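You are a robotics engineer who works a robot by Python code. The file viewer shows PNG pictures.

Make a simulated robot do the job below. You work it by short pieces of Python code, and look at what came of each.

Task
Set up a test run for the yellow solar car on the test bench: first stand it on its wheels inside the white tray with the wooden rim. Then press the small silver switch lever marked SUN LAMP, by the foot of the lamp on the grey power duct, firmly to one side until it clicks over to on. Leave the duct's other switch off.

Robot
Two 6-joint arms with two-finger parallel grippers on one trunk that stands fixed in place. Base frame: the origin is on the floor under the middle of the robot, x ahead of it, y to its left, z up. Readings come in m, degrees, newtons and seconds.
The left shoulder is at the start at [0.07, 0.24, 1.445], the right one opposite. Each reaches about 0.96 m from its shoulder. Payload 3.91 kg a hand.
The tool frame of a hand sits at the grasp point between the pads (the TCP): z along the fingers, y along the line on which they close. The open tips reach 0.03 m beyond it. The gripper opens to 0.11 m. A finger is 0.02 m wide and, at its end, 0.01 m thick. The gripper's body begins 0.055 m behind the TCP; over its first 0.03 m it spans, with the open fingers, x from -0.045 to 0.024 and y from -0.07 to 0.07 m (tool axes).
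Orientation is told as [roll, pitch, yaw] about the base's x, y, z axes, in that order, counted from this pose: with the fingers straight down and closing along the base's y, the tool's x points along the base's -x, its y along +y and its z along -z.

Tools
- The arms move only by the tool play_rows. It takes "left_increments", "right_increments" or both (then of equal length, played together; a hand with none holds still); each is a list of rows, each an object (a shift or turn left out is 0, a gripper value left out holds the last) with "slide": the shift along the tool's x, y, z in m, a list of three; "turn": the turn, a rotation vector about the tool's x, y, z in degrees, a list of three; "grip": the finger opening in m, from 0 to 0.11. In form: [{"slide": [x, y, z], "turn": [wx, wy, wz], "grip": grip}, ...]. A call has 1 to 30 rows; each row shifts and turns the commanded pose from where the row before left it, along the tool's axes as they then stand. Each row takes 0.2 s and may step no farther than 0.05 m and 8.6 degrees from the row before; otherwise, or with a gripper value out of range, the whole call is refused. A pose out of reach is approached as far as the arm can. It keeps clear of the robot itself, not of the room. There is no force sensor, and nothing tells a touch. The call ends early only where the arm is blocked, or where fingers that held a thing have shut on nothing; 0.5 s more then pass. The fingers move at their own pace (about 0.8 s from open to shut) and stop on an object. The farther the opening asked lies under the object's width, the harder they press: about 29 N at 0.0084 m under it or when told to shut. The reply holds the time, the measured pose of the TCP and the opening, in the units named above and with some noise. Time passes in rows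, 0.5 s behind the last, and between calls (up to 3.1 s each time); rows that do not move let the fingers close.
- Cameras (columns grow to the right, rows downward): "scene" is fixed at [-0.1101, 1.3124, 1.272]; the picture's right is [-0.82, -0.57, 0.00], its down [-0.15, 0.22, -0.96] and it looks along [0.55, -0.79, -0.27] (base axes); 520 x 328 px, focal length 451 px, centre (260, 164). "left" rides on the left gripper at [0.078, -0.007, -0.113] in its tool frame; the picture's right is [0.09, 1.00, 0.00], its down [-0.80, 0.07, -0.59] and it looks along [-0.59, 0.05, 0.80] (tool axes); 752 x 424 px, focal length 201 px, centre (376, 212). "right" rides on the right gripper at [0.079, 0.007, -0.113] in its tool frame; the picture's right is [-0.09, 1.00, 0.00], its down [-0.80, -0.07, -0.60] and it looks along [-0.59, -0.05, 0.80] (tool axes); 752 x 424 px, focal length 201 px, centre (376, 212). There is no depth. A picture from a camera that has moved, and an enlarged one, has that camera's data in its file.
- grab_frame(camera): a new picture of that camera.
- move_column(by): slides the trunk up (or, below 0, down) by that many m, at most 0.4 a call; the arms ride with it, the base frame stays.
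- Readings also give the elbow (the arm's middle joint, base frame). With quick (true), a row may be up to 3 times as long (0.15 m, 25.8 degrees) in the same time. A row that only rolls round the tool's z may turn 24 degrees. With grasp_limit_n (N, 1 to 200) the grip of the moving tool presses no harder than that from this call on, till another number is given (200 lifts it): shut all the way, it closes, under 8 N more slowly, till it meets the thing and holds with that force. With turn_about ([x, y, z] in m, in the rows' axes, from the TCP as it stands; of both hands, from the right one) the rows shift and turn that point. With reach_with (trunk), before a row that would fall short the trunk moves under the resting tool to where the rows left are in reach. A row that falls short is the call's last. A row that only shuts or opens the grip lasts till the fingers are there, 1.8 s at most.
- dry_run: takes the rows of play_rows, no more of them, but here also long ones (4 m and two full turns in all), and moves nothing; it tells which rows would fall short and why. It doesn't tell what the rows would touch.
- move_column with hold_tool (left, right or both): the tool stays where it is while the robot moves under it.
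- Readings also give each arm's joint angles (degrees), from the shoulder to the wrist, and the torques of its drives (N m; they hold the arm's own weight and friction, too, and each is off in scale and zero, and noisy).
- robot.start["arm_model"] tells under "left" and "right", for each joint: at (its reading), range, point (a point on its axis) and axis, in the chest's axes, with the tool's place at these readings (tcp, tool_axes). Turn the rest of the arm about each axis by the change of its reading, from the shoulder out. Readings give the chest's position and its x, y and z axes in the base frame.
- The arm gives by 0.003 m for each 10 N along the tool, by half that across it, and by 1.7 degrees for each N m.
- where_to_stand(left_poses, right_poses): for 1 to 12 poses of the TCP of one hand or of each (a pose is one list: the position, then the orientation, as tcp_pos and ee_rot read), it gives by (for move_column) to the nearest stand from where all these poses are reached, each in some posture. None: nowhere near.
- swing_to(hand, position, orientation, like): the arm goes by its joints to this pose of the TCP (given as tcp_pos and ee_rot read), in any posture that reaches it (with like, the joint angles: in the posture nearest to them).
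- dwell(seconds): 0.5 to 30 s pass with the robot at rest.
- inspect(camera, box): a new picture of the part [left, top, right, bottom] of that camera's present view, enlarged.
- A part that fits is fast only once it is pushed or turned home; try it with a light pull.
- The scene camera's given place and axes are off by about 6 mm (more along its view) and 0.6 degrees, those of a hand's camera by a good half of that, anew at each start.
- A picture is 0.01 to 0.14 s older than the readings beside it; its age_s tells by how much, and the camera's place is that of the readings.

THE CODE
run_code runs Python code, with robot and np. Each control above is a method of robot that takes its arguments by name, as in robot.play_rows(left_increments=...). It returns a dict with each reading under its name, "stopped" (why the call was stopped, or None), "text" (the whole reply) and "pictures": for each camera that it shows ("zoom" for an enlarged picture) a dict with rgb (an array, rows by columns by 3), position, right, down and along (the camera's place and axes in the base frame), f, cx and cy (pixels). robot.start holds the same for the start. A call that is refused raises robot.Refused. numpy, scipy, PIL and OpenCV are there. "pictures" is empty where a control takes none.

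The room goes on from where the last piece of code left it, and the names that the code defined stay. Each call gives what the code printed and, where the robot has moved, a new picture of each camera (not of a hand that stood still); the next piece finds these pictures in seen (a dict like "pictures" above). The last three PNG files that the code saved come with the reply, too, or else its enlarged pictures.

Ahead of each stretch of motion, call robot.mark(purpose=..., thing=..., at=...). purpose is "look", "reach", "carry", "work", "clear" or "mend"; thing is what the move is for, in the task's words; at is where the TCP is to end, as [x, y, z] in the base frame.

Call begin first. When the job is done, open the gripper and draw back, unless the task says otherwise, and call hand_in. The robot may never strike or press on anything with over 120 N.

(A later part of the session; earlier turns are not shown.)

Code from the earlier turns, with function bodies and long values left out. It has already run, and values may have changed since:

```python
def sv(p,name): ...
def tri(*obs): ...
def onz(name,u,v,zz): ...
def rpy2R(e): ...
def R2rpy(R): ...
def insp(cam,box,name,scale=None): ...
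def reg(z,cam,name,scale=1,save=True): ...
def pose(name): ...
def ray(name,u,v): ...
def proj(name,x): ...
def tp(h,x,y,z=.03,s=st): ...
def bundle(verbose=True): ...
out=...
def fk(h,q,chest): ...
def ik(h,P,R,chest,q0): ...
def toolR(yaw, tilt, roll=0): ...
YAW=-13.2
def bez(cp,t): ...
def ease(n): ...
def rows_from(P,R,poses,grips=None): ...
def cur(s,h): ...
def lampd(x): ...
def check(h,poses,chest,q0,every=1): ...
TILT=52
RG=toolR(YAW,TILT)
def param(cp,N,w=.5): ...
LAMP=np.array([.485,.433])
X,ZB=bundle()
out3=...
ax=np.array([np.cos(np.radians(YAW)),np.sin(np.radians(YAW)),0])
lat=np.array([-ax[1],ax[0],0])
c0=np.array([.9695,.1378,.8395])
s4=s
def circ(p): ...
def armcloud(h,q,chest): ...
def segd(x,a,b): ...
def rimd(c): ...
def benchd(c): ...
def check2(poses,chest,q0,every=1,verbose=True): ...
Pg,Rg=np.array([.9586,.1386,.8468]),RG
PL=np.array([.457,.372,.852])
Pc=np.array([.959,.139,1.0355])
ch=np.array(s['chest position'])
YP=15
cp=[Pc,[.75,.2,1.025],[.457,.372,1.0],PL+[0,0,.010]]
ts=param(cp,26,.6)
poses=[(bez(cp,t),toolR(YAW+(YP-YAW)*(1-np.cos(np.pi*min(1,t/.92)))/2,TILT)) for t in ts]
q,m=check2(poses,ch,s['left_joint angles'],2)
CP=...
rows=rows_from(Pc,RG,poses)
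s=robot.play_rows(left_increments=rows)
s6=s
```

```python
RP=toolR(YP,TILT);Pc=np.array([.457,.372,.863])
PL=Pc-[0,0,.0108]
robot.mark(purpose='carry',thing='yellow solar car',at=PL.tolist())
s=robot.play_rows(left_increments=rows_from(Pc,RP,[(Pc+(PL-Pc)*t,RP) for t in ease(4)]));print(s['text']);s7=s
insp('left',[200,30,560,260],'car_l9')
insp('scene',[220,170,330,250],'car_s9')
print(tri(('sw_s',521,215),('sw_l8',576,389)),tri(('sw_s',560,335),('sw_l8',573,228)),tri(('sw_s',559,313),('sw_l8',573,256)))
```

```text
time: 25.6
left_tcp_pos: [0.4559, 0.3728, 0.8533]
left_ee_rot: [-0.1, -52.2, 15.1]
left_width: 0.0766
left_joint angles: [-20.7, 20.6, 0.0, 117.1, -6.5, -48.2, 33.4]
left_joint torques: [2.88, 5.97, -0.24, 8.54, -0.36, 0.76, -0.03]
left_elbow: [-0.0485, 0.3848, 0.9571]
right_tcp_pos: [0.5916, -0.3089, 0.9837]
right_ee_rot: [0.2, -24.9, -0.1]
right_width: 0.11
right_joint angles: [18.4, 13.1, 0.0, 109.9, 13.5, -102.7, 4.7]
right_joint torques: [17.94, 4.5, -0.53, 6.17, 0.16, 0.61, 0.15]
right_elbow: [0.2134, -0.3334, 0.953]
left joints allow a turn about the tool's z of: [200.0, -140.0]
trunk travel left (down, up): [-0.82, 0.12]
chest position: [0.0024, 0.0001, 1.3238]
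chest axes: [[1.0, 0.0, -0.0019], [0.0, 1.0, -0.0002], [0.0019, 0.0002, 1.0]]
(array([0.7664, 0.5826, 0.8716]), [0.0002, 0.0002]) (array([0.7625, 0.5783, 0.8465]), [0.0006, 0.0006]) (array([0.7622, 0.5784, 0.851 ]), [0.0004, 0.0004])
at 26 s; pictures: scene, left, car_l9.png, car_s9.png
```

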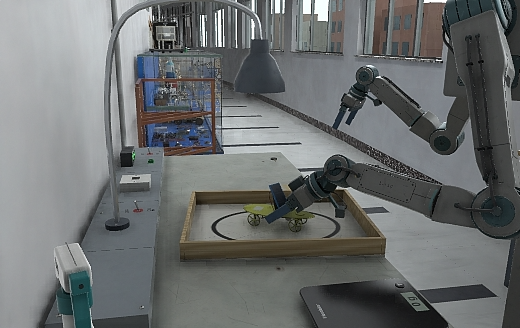

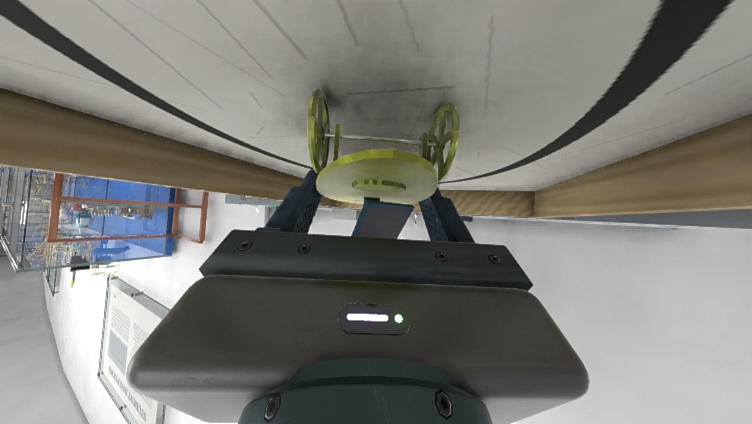

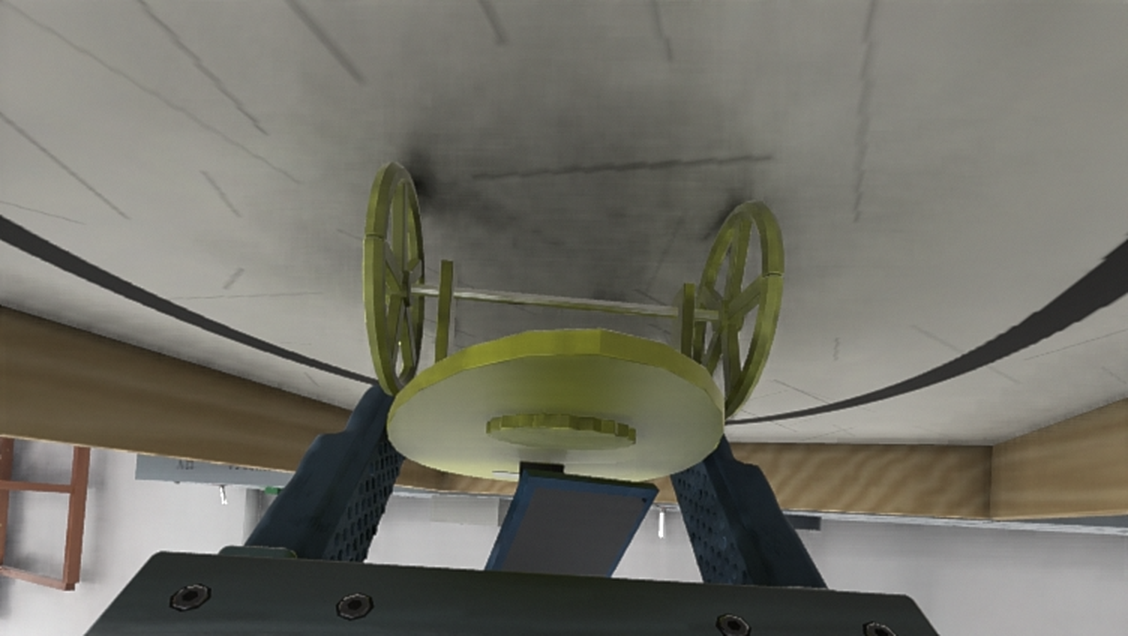

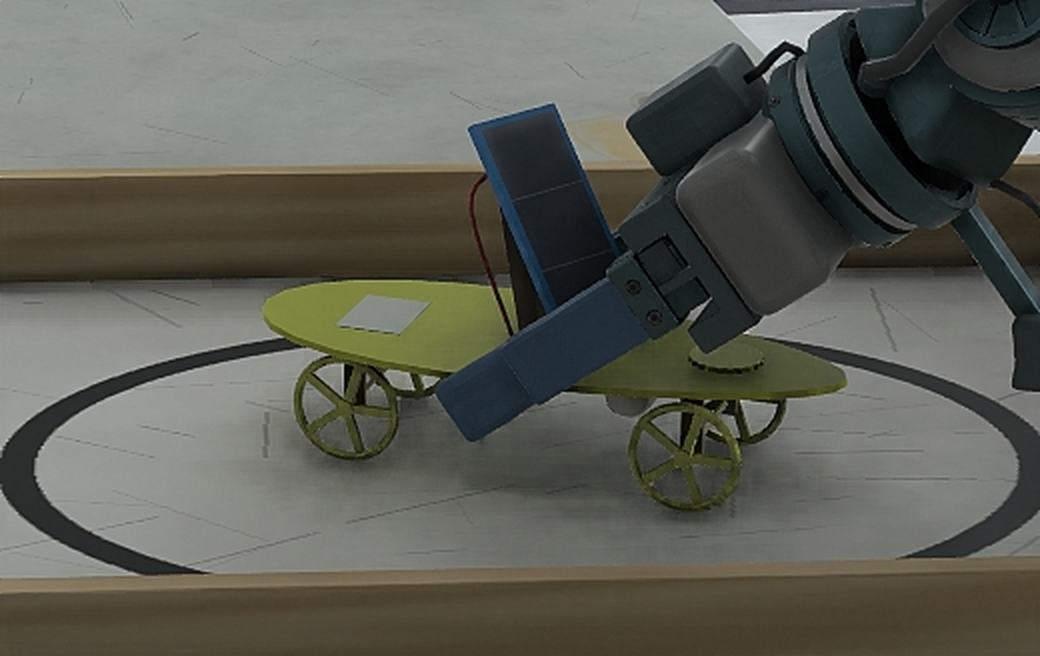

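```python
def handboxes(w):
    return [((-.01,.01),(w/2,w/2+.016),(-.055,.03)),((-.01,.01),(-w/2-.016,-w/2),(-.055,.03)),((-.014,.014),(-w/2-.02,-w/2),(-.06,-.04)),((-.014,.014),(w/2,w/2+.02),(-.06,-.04)),
    ((-.026,.026),(-.062,.062),(-.11,-.053)),((-.048,-.02),(-.03,.03),(-.12,-.07)),((-.04,.04),(-.04,.04),(-.225,-.11)),((.065,.103),(-.025,.012),(-.143,-.107)),((.03,.08),(-.015,.005),(-.135,-.12))]
def handd(p,r,w,pts):
    q=(pts-p)@r;m=9
    for b in handboxes(w):
        b=np.array(b);m=min(m,np.linalg.norm(np.maximum(np.maximum(b[:,0]-q,q-b[:,1]),0),axis=1).min())
    return m
Pc=np.array([.4563,.3726,.853])
pan=[X['pBL']*(1-a)*(1-b)+X['pBR']*a*(1-b)+X['pTL']*(1-a)*b+X['pTR']*a*b for a in np.linspace(0,1,4) for b in np.linspace(0,1,7)]
deck=[onz('car_l4',u,v,.8395) for u,v in out3]+[onz('car_s2',u,v,.8395) for u,v in out]+[X['gear']]
CARP=(np.array(pan+deck)-Pg)@RG@RP.T+Pc
BALL=np.array([.7667,.5824,.8714]);nrm=np.array([1,1,0])/2**.5
FOOT=np.array([.7202,.6776])
pole=[]
for u,v in((104,650),(92,480),(86,330),(90,200),(108,110),(150,50),(220,12),(340,-8),(460,5),(545,38),(580,90)):
    p,d=ray('lamp_s',u,v);n=np.array([1,-1,0]);pole.append(p+d*((np.r_[FOOT,0]-p)@n)/(d@n))
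pole=np.array(pole);print(pole)
POLE=np.concatenate([np.linspace(pole[i],pole[i+1],8) for i in range(len(pole)-1)])
SHADE=np.array([[LAMP[0]+r*np.cos(a),LAMP[1]+r*np.sin(a),1.157] for r in(0,.02,.04,.06,.08) for a in np.linspace(0,6.28,24)])
TS=36;RS=toolR(45,TS)
# pose at which the underside of the shut fingers just meets the ball, 12 mm above the tips
PT0=BALL-RS@np.array([.0127,0,.018])
PH=PT0+[0,0,.028]-.012*nrm
print(PT0,PH)
a15=np.array([np.cos(np.radians(YP)),np.sin(np.radians(YP)),0])
cp=[Pc,Pc-.035*a15+[0,0,.09],Pc-.04*a15+[0,0,.135],[.62,.435,.94],PH]
ts=param(cp,22,.6)
sm=lambda t,a,b:(1-np.cos(np.pi*np.clip((t-a)/(b-a),0,1)))/2
poses=[(bez(cp,t),toolR(YP+(45-YP)*sm(t,.35,1.0),TILT+(TS-TILT)*sm(t,.65,1.0))) for t in ts]
q,m=check2(poses,np.array(s['chest position']),s['left_joint angles'],2);print(m)
for i,(p,r) in enumerate(poses): print(i,p.round(3),'car open %.3f shut %.3f pole %.3f shade %.3f ball %.3f'%(handd(p,r,.11,CARP),handd(p,r,0,CARP),handd(p,r,.11,POLE),handd(p,r,.11,SHADE),handd(p,r,0,BALL[None])))
rows=rows_from(Pc,RP,poses)
print(max(np.linalg.norm(r['slide']) for r in rows),max(np.linalg.norm(r['turn']) for r in rows),robot.dry_run(left_increments=rows)['text'])
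```

```text
[[0.723  0.6804 0.9167]
 [0.7221 0.6795 1.0396]
 [0.7193 0.6767 1.142 ]
 [0.7129 0.6703 1.2266]
 [0.7019 0.6593 1.2833]
 [0.6816 0.639  1.3207]
 [0.6497 0.6071 1.3447]
 [0.5954 0.5528 1.3586]
 [0.5401 0.4975 1.3524]
 [0.4999 0.4573 1.3327]
 [0.4829 0.4403 1.2995]]
[0.7665 0.5822 0.8934] [0.758  0.5737 0.9214]
0 [0.456 0.372 0.855] [-20.  21. 117.  -6. -49.  33.] dq1 elb [-0.05  0.39  0.96] rim 0.064 bench 0.089 lamp 0.197 hand-rim 0.053 e -0.0000
2 [0.45  0.371 0.871] [-21.  22. 120.  -6. -51.  34.] dq2 elb [-0.05  0.39  0.96] rim 0.076 bench 0.098 lamp 0.190 hand-rim 0.053 e -0.0000
4 [0.442 0.369 0.9  ] [-22.  24. 125.  -5. -55.  35.] dq3 elb [-0.05  0.41  0.97] rim 0.096 bench 0.112 lamp 0.168 hand-rim 0.066 e -0.0000
6 [0.447 0.373 0.933] [-20.  28. 128.  -2. -61.  37.] dq3 elb [-0.04  0.43  0.98] rim 0.111 bench 0.115 lamp 0.135 hand-rim 0.098 e -0.0000
8 [0.485 0.391 0.951] [-13.  29. 126.   0. -65.  37.] dq4 elb [0.01 0.44 0.97] rim 0.104 bench 0.101 lamp 0.109 hand-rim 0.133 e -0.0000
10 [0.542 0.42  0.952] [ -3.  26. 117.  -3. -69.  38.] dq5 elb [0.07 0.42 0.96] rim 0.070 bench 0.080 lamp 0.067 hand-rim 0.124 e -0.0000
12 [0.604 0.456 0.945] [  8.  23. 104.  -6. -72.  39.] dq7 elb [0.14 0.4  0.96] rim 0.045 bench 0.069 lamp 0.049 hand-rim 0.088 e -0.0000
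14 [0.662 0.493 0.936] [ 20.  23.  89.  -4. -75.  39.] dq8 elb [0.22 0.4  0.98] rim 0.062 bench 0.086 lamp 0.042 hand-rim 0.061 e -0.0000
16 [0.708 0.529 0.929] [ 30.  23.  73.  -2. -73.  38.] dq7 elb [0.27 0.4  1.01] rim 0.108 bench 0.118 lamp 0.051 hand-rim 0.079 e -0.0000
18 [0.74  0.556 0.924] [ 37.  23.  61.  -2. -69.  36.] dq6 elb [0.31 0.4  1.04] rim 0.140 bench 0.147 lamp 0.051 hand-rim 0.110 e -0.0000
20 [0.756 0.572 0.922] [ 41.  23.  54.  -2. -66.  34.] dq3 elb [0.33 0.4  1.05] rim 0.156 bench 0.162 lamp 0.048 hand-rim 0.114 e -0.0000
21 [0.758 0.574 0.921] [ 41.  23.  53.  -2. -66.  34.] dq1 elb [0.33 0.4  1.06] rim 0.158 bench 0.164 lamp 0.047 hand-rim 0.113 e -0.0000
[ 0.045   0.0685  0.0421  0.0524 -0.    ]
0 [0.456 0.372 0.855] car open 0.015 shut 0.000 pole 0.338 shade 0.176 ball 0.343
1 [0.453 0.372 0.861] car open 0.015 shut 0.000 pole 0.335 shade 0.173 ball 0.345
2 [0.45  0.371 0.871] car open 0.016 shut 0.000 pole 0.329 shade 0.168 ball 0.348
3 [0.446 0.37  0.884] car open 0.022 shut 0.000 pole 0.321 shade 0.160 ball 0.352
4 [0.442 0.369 0.9  ] car open 0.032 shut 0.000 pole 0.311 shade 0.150 ball 0.355
5 [0.441 0.369 0.917] car open 0.031 shut 0.000 pole 0.298 shade 0.136 ball 0.357
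6 [0.447 0.373 0.933] car open 0.029 shut 0.003 pole 0.281 shade 0.119 ball 0.353
7 [0.462 0.38  0.945] car open 0.027 shut 0.003 pole 0.262 shade 0.100 ball 0.338
8 [0.485 0.391 0.951] car open 0.037 shut 0.019 pole 0.243 shade 0.081 ball 0.316
9 [0.512 0.404 0.953] car open 0.050 shut 0.039 pole 0.225 shade 0.063 ball 0.287
10 [0.542 0.42  0.952] car open 0.049 shut 0.049 pole 0.208 shade 0.044 ball 0.255
11 [0.573 0.437 0.949] car open 0.028 shut 0.028 pole 0.195 shade 0.037 ball 0.221
12 [0.604 0.456 0.945] car open 0.020 shut 0.020 pole 0.183 shade 0.036 ball 0.187
13 [0.634 0.474 0.941] car open 0.035 shut 0.035 pole 0.172 shade 0.032 ball 0.153
14 [0.662 0.493 0.936] car open 0.064 shut 0.064 pole 0.144 shade 0.029 ball 0.121
15 [0.686 0.512 0.932] car open 0.092 shut 0.092 pole 0.117 shade 0.031 ball 0.091
16 [0.708 0.529 0.929] car open 0.114 shut 0.114 pole 0.094 shade 0.052 ball 0.066
17 [0.726 0.544 0.926] car open 0.126 shut 0.126 pole 0.074 shade 0.068 ball 0.047
18 [0.74  0.556 0.924] car open 0.138 shut 0.138 pole 0.058 shade 0.081 ball 0.034
19 [0.75  0.566 0.923] car open 0.147 shut 0.147 pole 0.048 shade 0.090 ball 0.025
20 [0.756 0.572 0.922] car open 0.152 shut 0.152 pole 0.042 shade 0.096 ball 0.021
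21 [0.758 0.574 0.921] car open 0.154 shut 0.154 pole 0.041 shade 0.098 ball 0.020
0.03622878304346971 4.629079315884292 every row is in reach
at 26 s; pictures: scene
```

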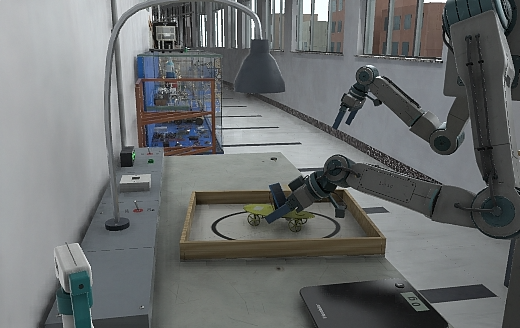

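```python
PH=PT0+[0,0,.028]-.035*nrm
cp=[Pc,Pc-.035*a15+[0,0,.09],Pc-.04*a15+[0,0,.14],[.57,.485,.925],PH]
ts=param(cp,22,.6)
poses=[(bez(cp,t),toolR(YP+(45-YP)*sm(t,.62,1.0),TILT+(TS-TILT)*sm(t,.72,1.0))) for t in ts]
ch=np.array(s['chest position'])
q,m=check2(poses,ch,s['left_joint angles'],2);print(m)
q=s['left_joint angles']
for i,(p,r) in enumerate(poses):
    q,_=ik('left',p,r,ch,q);c=armcloud('left',q,ch)
    print(i,p.round(3),'car open %.3f shut %.3f pole %.3f shade %.3f ball %.3f arm-car %.3f'%(handd(p,r,.11,CARP),min(handd(p,r,w,CARP) for w in(0,.03,.06,.09)),handd(p,r,.11,POLE),handd(p,r,.11,SHADE),handd(p,r,0,BALL[None]),np.linalg.norm(c[:,None]-CARP[None],axis=2).min()))
rows=rows_from(Pc,RP,poses)
print(max(np.linalg.norm(r['slide']) for r in rows),max(np.linalg.norm(r['turn']) for r in rows),robot.dry_run(left_increments=rows)['text'])
```

```text
0 [0.456 0.372 0.855] [-20.  21. 117.  -6. -49.  33.] dq1 elb [-0.05  0.39  0.96] rim 0.064 bench 0.089 lamp 0.197 hand-rim 0.053 e -0.0000
2 [0.45  0.371 0.87 ] [-21.  22. 120.  -6. -51.  34.] dq2 elb [-0.05  0.39  0.96] rim 0.075 bench 0.098 lamp 0.190 hand-rim 0.053 e -0.0000
4 [0.442 0.37  0.899] [-22.  25. 125.  -5. -55.  36.] dq3 elb [-0.05  0.41  0.97] rim 0.095 bench 0.112 lamp 0.169 hand-rim 0.065 e -0.0000
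6 [0.443 0.376 0.932] [-21.  29. 129.  -2. -60.  38.] dq3 elb [-0.04  0.44  0.98] rim 0.114 bench 0.119 lamp 0.138 hand-rim 0.096 e -0.0000
8 [0.471 0.4   0.95 ] [-17.  35. 126.   3. -61.  40.] dq3 elb [-0.01  0.48  1.  ] rim 0.130 bench 0.119 lamp 0.112 hand-rim 0.131 e -0.0000
10 [0.521 0.435 0.948] [-10.  38. 118.   9. -59.  37.] dq5 elb [0.03 0.49 1.  ] rim 0.128 bench 0.108 lamp 0.075 hand-rim 0.132 e -0.0000
12 [0.578 0.471 0.94 ] [ -0.  34. 107.   7. -60.  35.] dq6 elb [0.09 0.47 0.98] rim 0.100 bench 0.087 lamp 0.058 hand-rim 0.082 e -0.0000
14 [0.634 0.504 0.931] [ 13.  28.  94.   2. -68.  36.] dq7 elb [0.17 0.43 0.98] rim 0.059 bench 0.083 lamp 0.053 hand-rim 0.056 e -0.0000
16 [0.683 0.531 0.925] [ 25.  25.  79.   0. -73.  37.] dq7 elb [0.24 0.41 1.  ] rim 0.089 bench 0.105 lamp 0.051 hand-rim 0.066 e -0.0000
18 [0.72  0.548 0.922] [ 33.  24.  67.  -1. -72.  37.] dq5 elb [0.29 0.4  1.02] rim 0.122 bench 0.131 lamp 0.054 hand-rim 0.091 e -0.0000
20 [0.739 0.556 0.921] [ 37.  23.  61.  -2. -69.  36.] dq2 elb [0.31 0.4  1.04] rim 0.140 bench 0.147 lamp 0.053 hand-rim 0.108 e -0.0000
21 [0.742 0.557 0.921] [ 37.  23.  60.  -2. -69.  36.] dq1 elb [0.31 0.4  1.04] rim 0.142 bench 0.149 lamp 0.052 hand-rim 0.110 e -0.0000
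[ 0.0591  0.0811  0.0479  0.0524 -0.    ]
0 [0.456 0.372 0.855] car open 0.015 shut 0.000 pole 0.338 shade 0.176 ball 0.343 arm-car 0.101
1 [0.453 0.372 0.861] car open 0.015 shut 0.000 pole 0.335 shade 0.173 ball 0.345 arm-car 0.107
2 [0.45  0.371 0.87 ] car open 0.016 shut 0.000 pole 0.329 shade 0.168 ball 0.348 arm-car 0.117
3 [0.446 0.37  0.883] car open 0.021 shut 0.000 pole 0.322 shade 0.160 ball 0.351 arm-car 0.129
4 [0.442 0.37  0.899] car open 0.032 shut 0.000 pole 0.312 shade 0.151 ball 0.355 arm-car 0.145
5 [0.44  0.371 0.916] car open 0.030 shut 0.000 pole 0.300 shade 0.138 ball 0.358 arm-car 0.161
6 [0.443 0.376 0.932] car open 0.025 shut 0.001 pole 0.284 shade 0.121 ball 0.355 arm-car 0.174
7 [0.453 0.386 0.944] car open 0.018 shut 0.003 pole 0.267 shade 0.105 ball 0.343 arm-car 0.181
8 [0.471 0.4   0.95 ] car open 0.023 shut 0.011 pole 0.249 shade 0.088 ball 0.321 arm-car 0.177
9 [0.494 0.417 0.95 ] car open 0.036 shut 0.028 pole 0.232 shade 0.071 ball 0.294 arm-car 0.162
10 [0.521 0.435 0.948] car open 0.045 shut 0.045 pole 0.216 shade 0.054 ball 0.262 arm-car 0.146
11 [0.549 0.453 0.944] car open 0.047 shut 0.047 pole 0.204 shade 0.043 ball 0.229 arm-car 0.128
12 [0.578 0.471 0.94 ] car open 0.035 shut 0.035 pole 0.195 shade 0.047 ball 0.196 arm-car 0.111
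13 [0.606 0.489 0.935] car open 0.016 shut 0.016 pole 0.169 shade 0.046 ball 0.165 arm-car 0.102
14 [0.634 0.504 0.931] car open 0.040 shut 0.040 pole 0.145 shade 0.041 ball 0.133 arm-car 0.093
15 [0.66  0.519 0.928] car open 0.067 shut 0.067 pole 0.123 shade 0.037 ball 0.104 arm-car 0.087
16 [0.683 0.531 0.925] car open 0.093 shut 0.093 pole 0.103 shade 0.040 ball 0.079 arm-car 0.084
17 [0.704 0.54  0.923] car open 0.113 shut 0.113 pole 0.087 shade 0.057 ball 0.059 arm-car 0.083
18 [0.72  0.548 0.922] car open 0.123 shut 0.123 pole 0.073 shade 0.069 ball 0.046 arm-car 0.083
19 [0.732 0.553 0.922] car open 0.131 shut 0.131 pole 0.064 shade 0.078 ball 0.037 arm-car 0.084
20 [0.739 0.556 0.921] car open 0.136 shut 0.136 pole 0.059 shade 0.083 ball 0.033 arm-car 0.084
21 [0.742 0.557 0.921] car open 0.138 shut 0.138 pole 0.058 shade 0.084 ball 0.031 arm-car 0.084
0.03438773658410654 6.797017284629885 every row is in reach
at 26 s; pictures: scene
```

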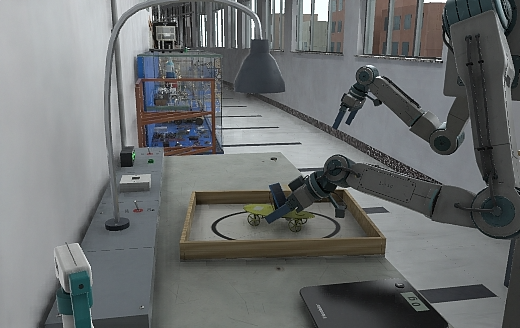

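```python
robot.mark(purpose='clear',thing='yellow solar car',at=(Pc+[0,0,.09]).tolist())
s=robot.play_rows(left_increments=[{'grip':.11}]);print(s['text']);s8=s
insp('left',[200,30,560,260],'car_l10')
insp('scene',[220,170,330,250],'car_s10')
cp=[Pc,Pc-.035*a15+[0,0,.09],Pc-.04*a15+[0,0,.147],[.57,.485,.937],PH]
ts=param(cp,22,.6)
poses=[(bez(cp,t),toolR(YP+(45-YP)*sm(t,.62,1.0),TILT+(TS-TILT)*sm(t,.72,1.0))) for t in ts]
q,m=check2(poses,ch,s['left_joint angles'],verbose=False);print(m)
print([round(handd(p,r,.11,CARP),3) for p,r in poses],min(handd(p,r,.11,SHADE) for p,r in poses))
```

```text
time: 26.4
left_tcp_pos: [0.456, 0.3723, 0.853]
left_ee_rot: [0.0, -52.2, 15.0]
left_width: 0.1097
left_joint angles: [-20.7, 20.5, 0.0, 117.1, -6.5, -48.2, 33.2]
left_joint torques: [3.1, 5.69, -0.19, 8.48, -0.43, 0.65, 0.01]
left_elbow: [-0.0485, 0.3848, 0.9571]
right_tcp_pos: [0.5916, -0.3089, 0.9837]
right_ee_rot: [0.2, -24.9, -0.1]
right_width: 0.11
right_joint angles: [18.3, 13.1, 0.0, 109.9, 13.5, -102.7, 4.7]
right_joint torques: [18.9, 4.08, -1.2, 6.45, 0.16, 0.51, 0.21]
right_elbow: [0.2134, -0.3334, 0.953]
left joints allow a turn about the tool's z of: [200.0, -140.0]
trunk travel left (down, up): [-0.82, 0.12]
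chest position: [0.0023, 0.0001, 1.3238]
chest axes: [[1.0, 0.0, -0.0018], [0.0, 1.0, -0.0002], [0.0018, 0.0002, 1.0]]
[ 0.0605  0.0826  0.0436  0.0524 -0.    ]
[np.float64(0.015), np.float64(0.015), np.float64(0.016), np.float64(0.022), np.float64(0.032), np.float64(0.03), np.float64(0.025), np.float64(0.019), np.float64(0.026), np.float64(0.04), np.float64(0.052), np.float64(0.053), np.float64(0.04), np.float64(0.02), np.float64(0.043), np.float64(0.07), np.float64(0.094), np.float64(0.115), np.float64(0.124), np.float64(0.132), np.float64(0.136), np.float64(0.138)] 0.032211672301951016
at 26 s; pictures: scene, left, car_l10.png, car_s10.png
```

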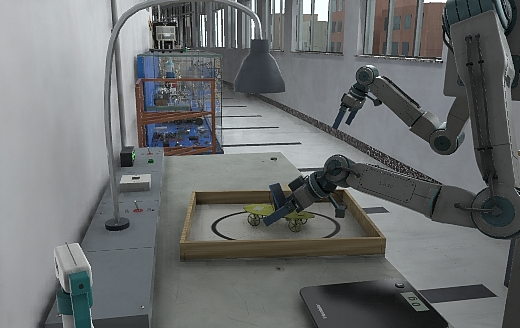

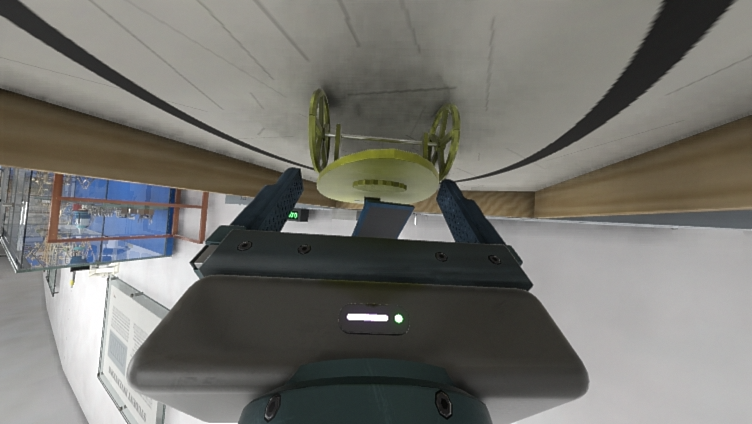

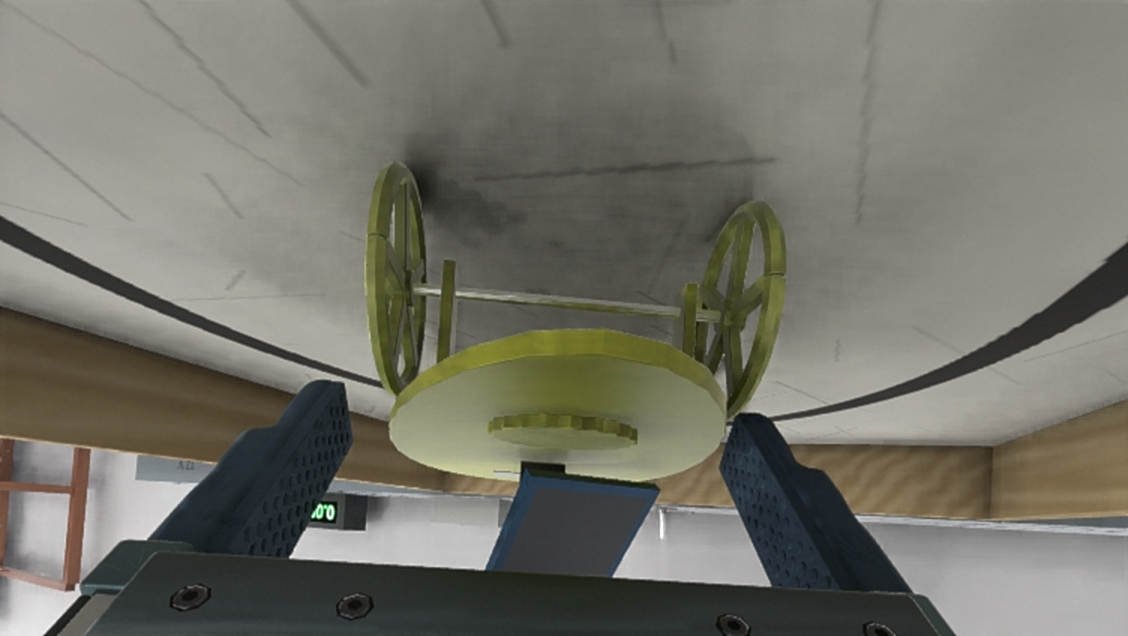

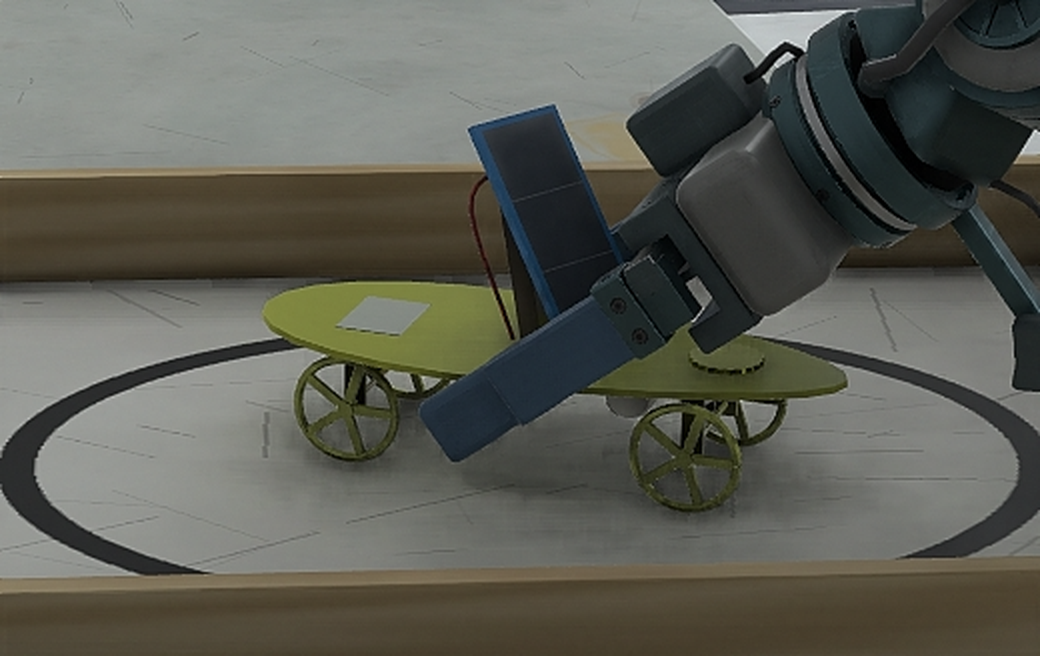

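```python
rows=rows_from(Pc,RP,poses,[None]*12+[0.0]*10)
d=robot.dry_run(left_increments=rows)['text'];print(d)
if 'every row' in d:
    robot.mark(purpose='reach',thing='SUN LAMP switch lever',at=(PT0+.007*nrm).tolist())
    s=robot.play_rows(left_increments=rows);print(s['text']);s9=s
    print(PH)
    insp('left',[230,0,550,220],'sw_l11')
    insp('scene',[105,170,185,230],'sw_s11')
    insp('left',[345,105,415,160],'sw_l11b')
    print(proj('sw_l11',BALL),proj('sw_s11',BALL),proj('sw_l11b',BALL))
```

```text
every row is in reach
time: 31.7
left_tcp_pos: [0.743, 0.5562, 0.9205]
left_ee_rot: [0.3, -36.3, 44.8]
left_width: 0.0187
left_joint angles: [36.6, 23.2, 0.0, 61.4, -2.0, -69.7, 35.9]
left_joint torques: [21.87, 7.71, 0.32, 8.52, -0.37, 0.53, -0.01]
left_elbow: [0.3117, 0.3995, 1.0331]
right_tcp_pos: [0.5916, -0.3086, 0.9837]
right_ee_rot: [0.2, -24.9, -0.1]
right_width: 0.11
right_joint angles: [18.2, 13.2, 0.0, 110.2, 13.6, -102.8, 4.8]
right_joint torques: [18.68, 4.4, -0.35, 6.87, 0.16, 0.51, 0.16]
right_elbow: [0.2145, -0.3329, 0.9519]
left joints allow a turn about the tool's z of: [200.0, -130.0]
trunk travel left (down, up): [-0.82, 0.12]
chest position: [0.0044, 0.001, 1.3247]
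chest axes: [[1.0, 0.0, -0.0032], [0.0, 1.0, -0.0005], [0.0032, 0.0005, 1.0]]
[0.7417 0.5574 0.9214]
[518.1348 482.2668] [411.3483 342.535 ] [499.421  711.2812]
at 32 s; pictures: scene, left, sw_l11.png, sw_s11.png, sw_l11b.png
```

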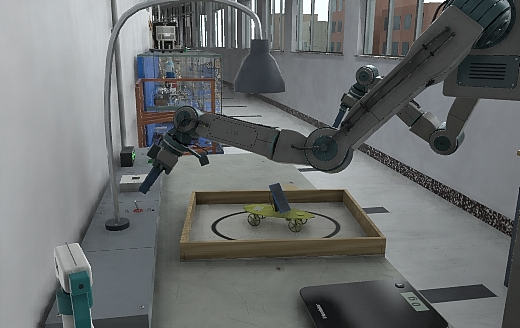

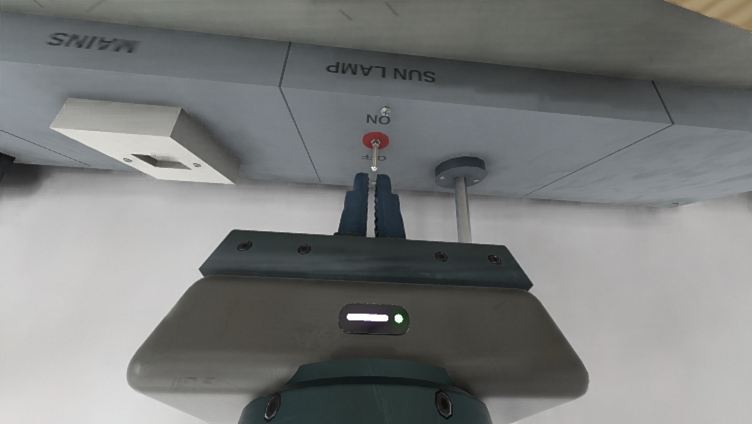

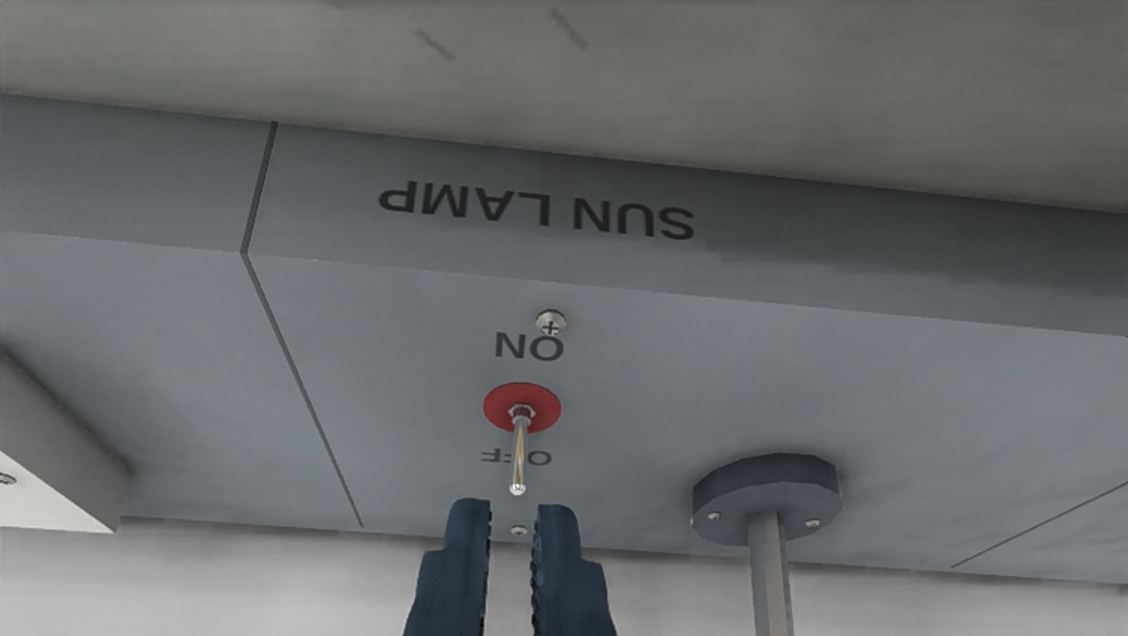

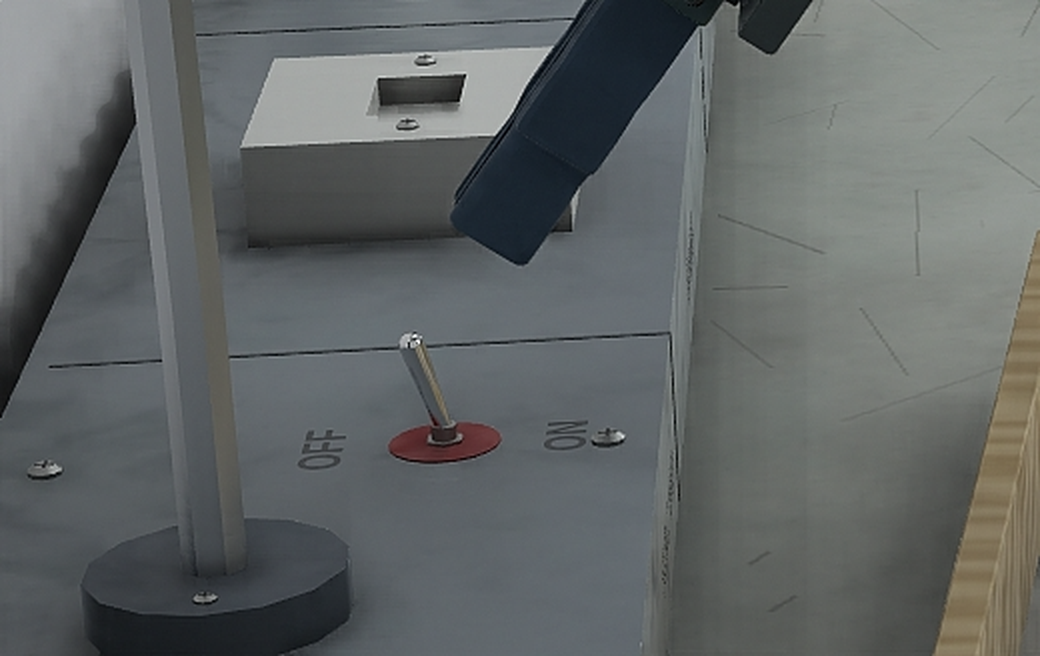

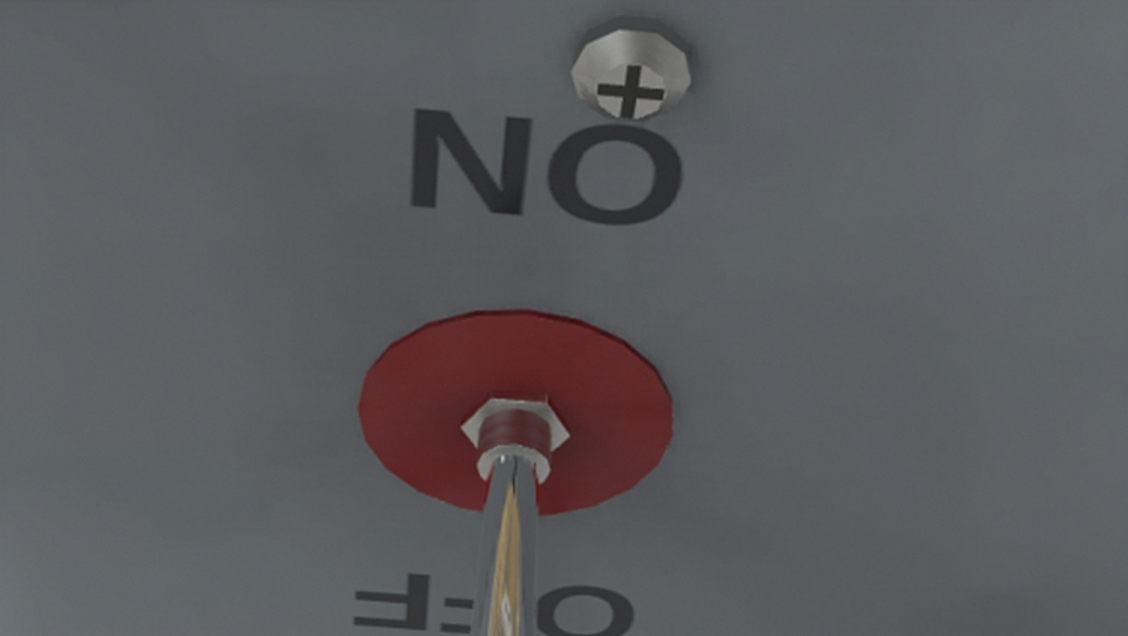

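```python
b,e=tri(('sw_l11',517,488),('sw_s11',411,343),('sw_l8',576,389));print(b,e)
BALL=b
Pc=(np.array(s['left_tcp_pos'])+PH)/2
print('finger corner in scene',proj('sw_s11',Pc+RS@np.array([.01,.018,.03])),proj('sw_s11',Pc+RS@np.array([-.01,.018,.03])))
PT0=BALL-RS@np.array([.0127,0,.019])
PB=PT0+.007*nrm
cp=[Pc,Pc+.03*nrm,PB+[0,0,.016]+.001*nrm,PB]
poses=[(bez(cp,t),RS) for t in param(cp,7)]
print([round(handd(p,r,0,BALL[None])-.0027,4) for p,r in poses],min(handd(p,r,0,POLE) for p,r in poses))
rows=rows_from(Pc,RS,poses)
d=robot.dry_run(left_increments=rows)['text'];print(d)
if 'every row' in d and np.linalg.norm(BALL-[.7667,.5824,.8714])<.004 and min(handd(p,r,0,POLE) for p,r in poses)>.025:
    robot.mark(purpose='reach',thing='SUN LAMP switch lever',at=PB.tolist())
    s=robot.play_rows(left_increments=rows);print(s['text']);s10=s
    print(PB)
    insp('left',[310,130,440,230],'sw_l12')
    insp('scene',[105,170,185,230],'sw_s12')
    print(proj('sw_l12',BALL))
```

```text
[0.7671 0.5828 0.872 ] [0.001, 0.0008, 0.0002]
finger corner in scene [514.7237 281.6494] [439.402  236.9796]
[np.float64(0.0259), np.float64(0.02), np.float64(0.0129), np.float64(0.0105), np.float64(0.0101), np.float64(0.0072), np.float64(0.0057)] 0.056328780177194906
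every row is in reach
time: 34.5
left_tcp_pos: [0.7707, 0.5871, 0.8935]
left_ee_rot: [0.5, -36.1, 44.7]
left_width: 0.0
left_joint angles: [43.5, 23.1, 0.0, 44.7, -2.9, -59.4, 33.9]
left_joint torques: [23.06, 7.68, 0.44, 8.61, -0.22, 0.41, -0.09]
left_elbow: [0.3464, 0.3993, 1.0657]
right_tcp_pos: [0.5916, -0.3085, 0.9838]
right_ee_rot: [0.2, -24.9, -0.1]
right_width: 0.11
right_joint angles: [18.2, 13.2, 0.0, 110.2, 13.6, -102.8, 4.8]
right_joint torques: [18.5, 4.38, 0.07, 5.57, 0.15, 0.56, 0.24]
right_elbow: [0.2145, -0.3329, 0.9519]
left joints allow a turn about the tool's z of: [200.0, -130.0]
trunk travel left (down, up): [-0.82, 0.12]
chest position: [0.0046, 0.0011, 1.3247]
chest axes: [[1.0, 0.0, -0.0033], [0.0, 1.0, -0.0006], [0.0033, 0.0006, 1.0]]
[0.7714 0.5872 0.8949]
[568.6092 269.1182]
at 35 s; pictures: scene, left, sw_l12.png, sw_s12.png
```

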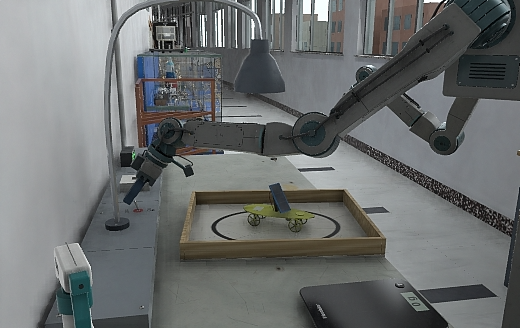

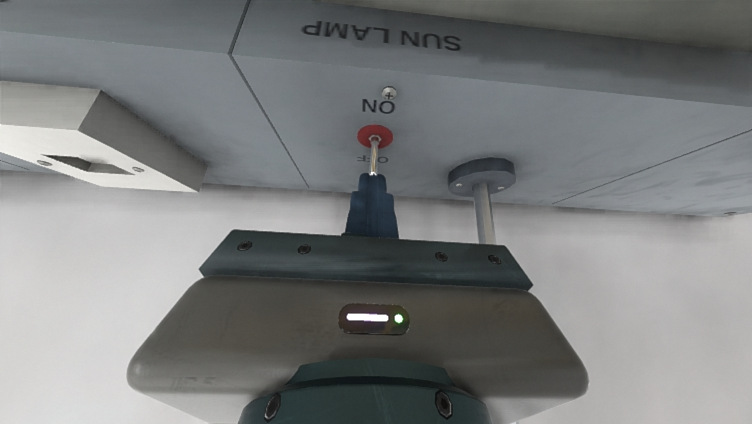

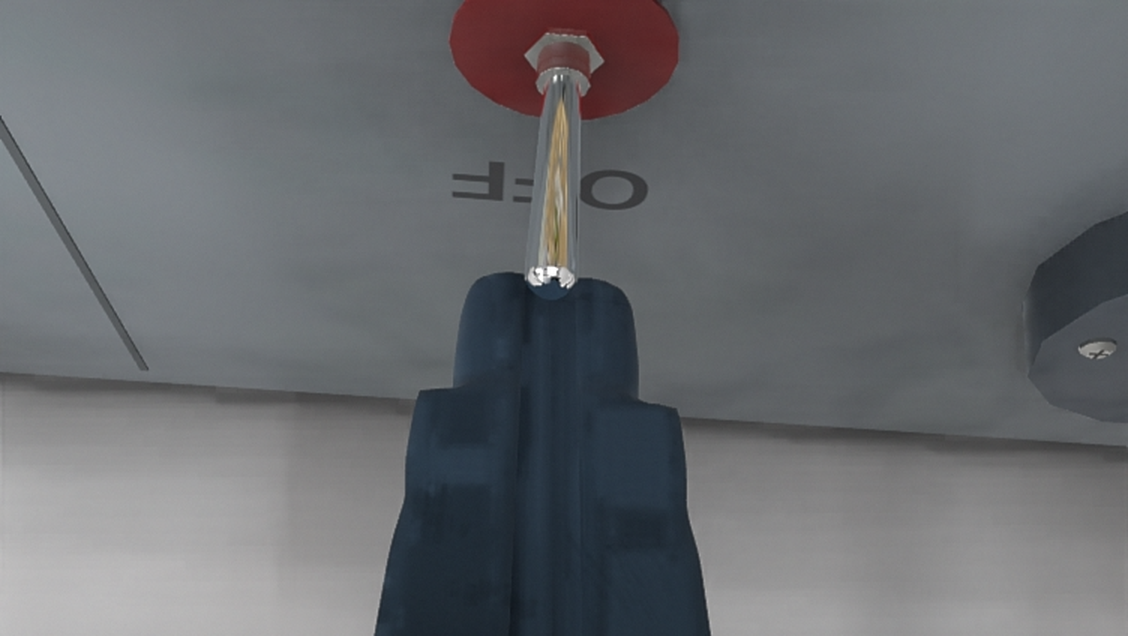

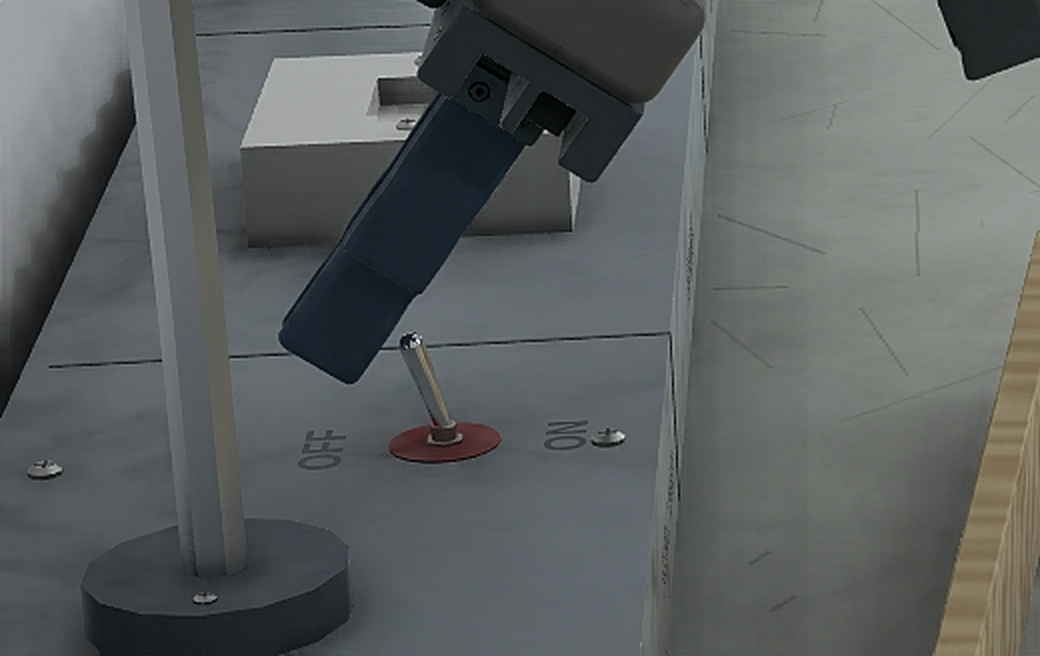

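```python
Pc=np.array(s['left_tcp_pos'])
PE=Pc-.017*nrm+[0,0,.0005]
robot.mark(purpose='work',thing='SUN LAMP switch lever',at=PE.tolist())
s=robot.play_rows(left_increments=rows_from(Pc,RS,[(Pc+(PE-Pc)*t,RS) for t in ease(7)]));print(s['text']);s11=s
print(PE)
insp('left',[310,130,440,230],'sw_l13')
insp('scene',[105,170,185,230],'sw_s13')
```

```text
time: 37.2
left_tcp_pos: [0.7577, 0.5741, 0.8951]
left_ee_rot: [0.3, -36.0, 44.8]
left_width: 0.0
left_joint angles: [39.9, 23.1, 0.0, 51.6, -2.4, -63.1, 35.0]
left_joint torques: [22.47, 7.78, 0.02, 8.13, -0.4, 0.44, -0.04]
left_elbow: [0.3278, 0.4023, 1.0485]
right_tcp_pos: [0.5915, -0.3085, 0.9839]
right_ee_rot: [0.2, -24.9, -0.1]
right_width: 0.11
right_joint angles: [18.2, 13.2, 0.0, 110.2, 13.6, -102.8, 4.8]
right_joint torques: [18.31, 4.45, -1.12, 6.36, 0.06, 0.7, 0.13]
right_elbow: [0.2145, -0.3329, 0.9519]
left joints allow a turn about the tool's z of: [200.0, -130.0]
trunk travel left (down, up): [-0.82, 0.12]
chest position: [0.0043, 0.0011, 1.3247]
chest axes: [[1.0, 0.0, -0.0031], [0.0, 1.0, -0.0006], [0.0031, 0.0006, 1.0]]
[0.7587 0.5751 0.894 ]
at 37 s; pictures: scene, left, sw_l13.png, sw_s13.png
```

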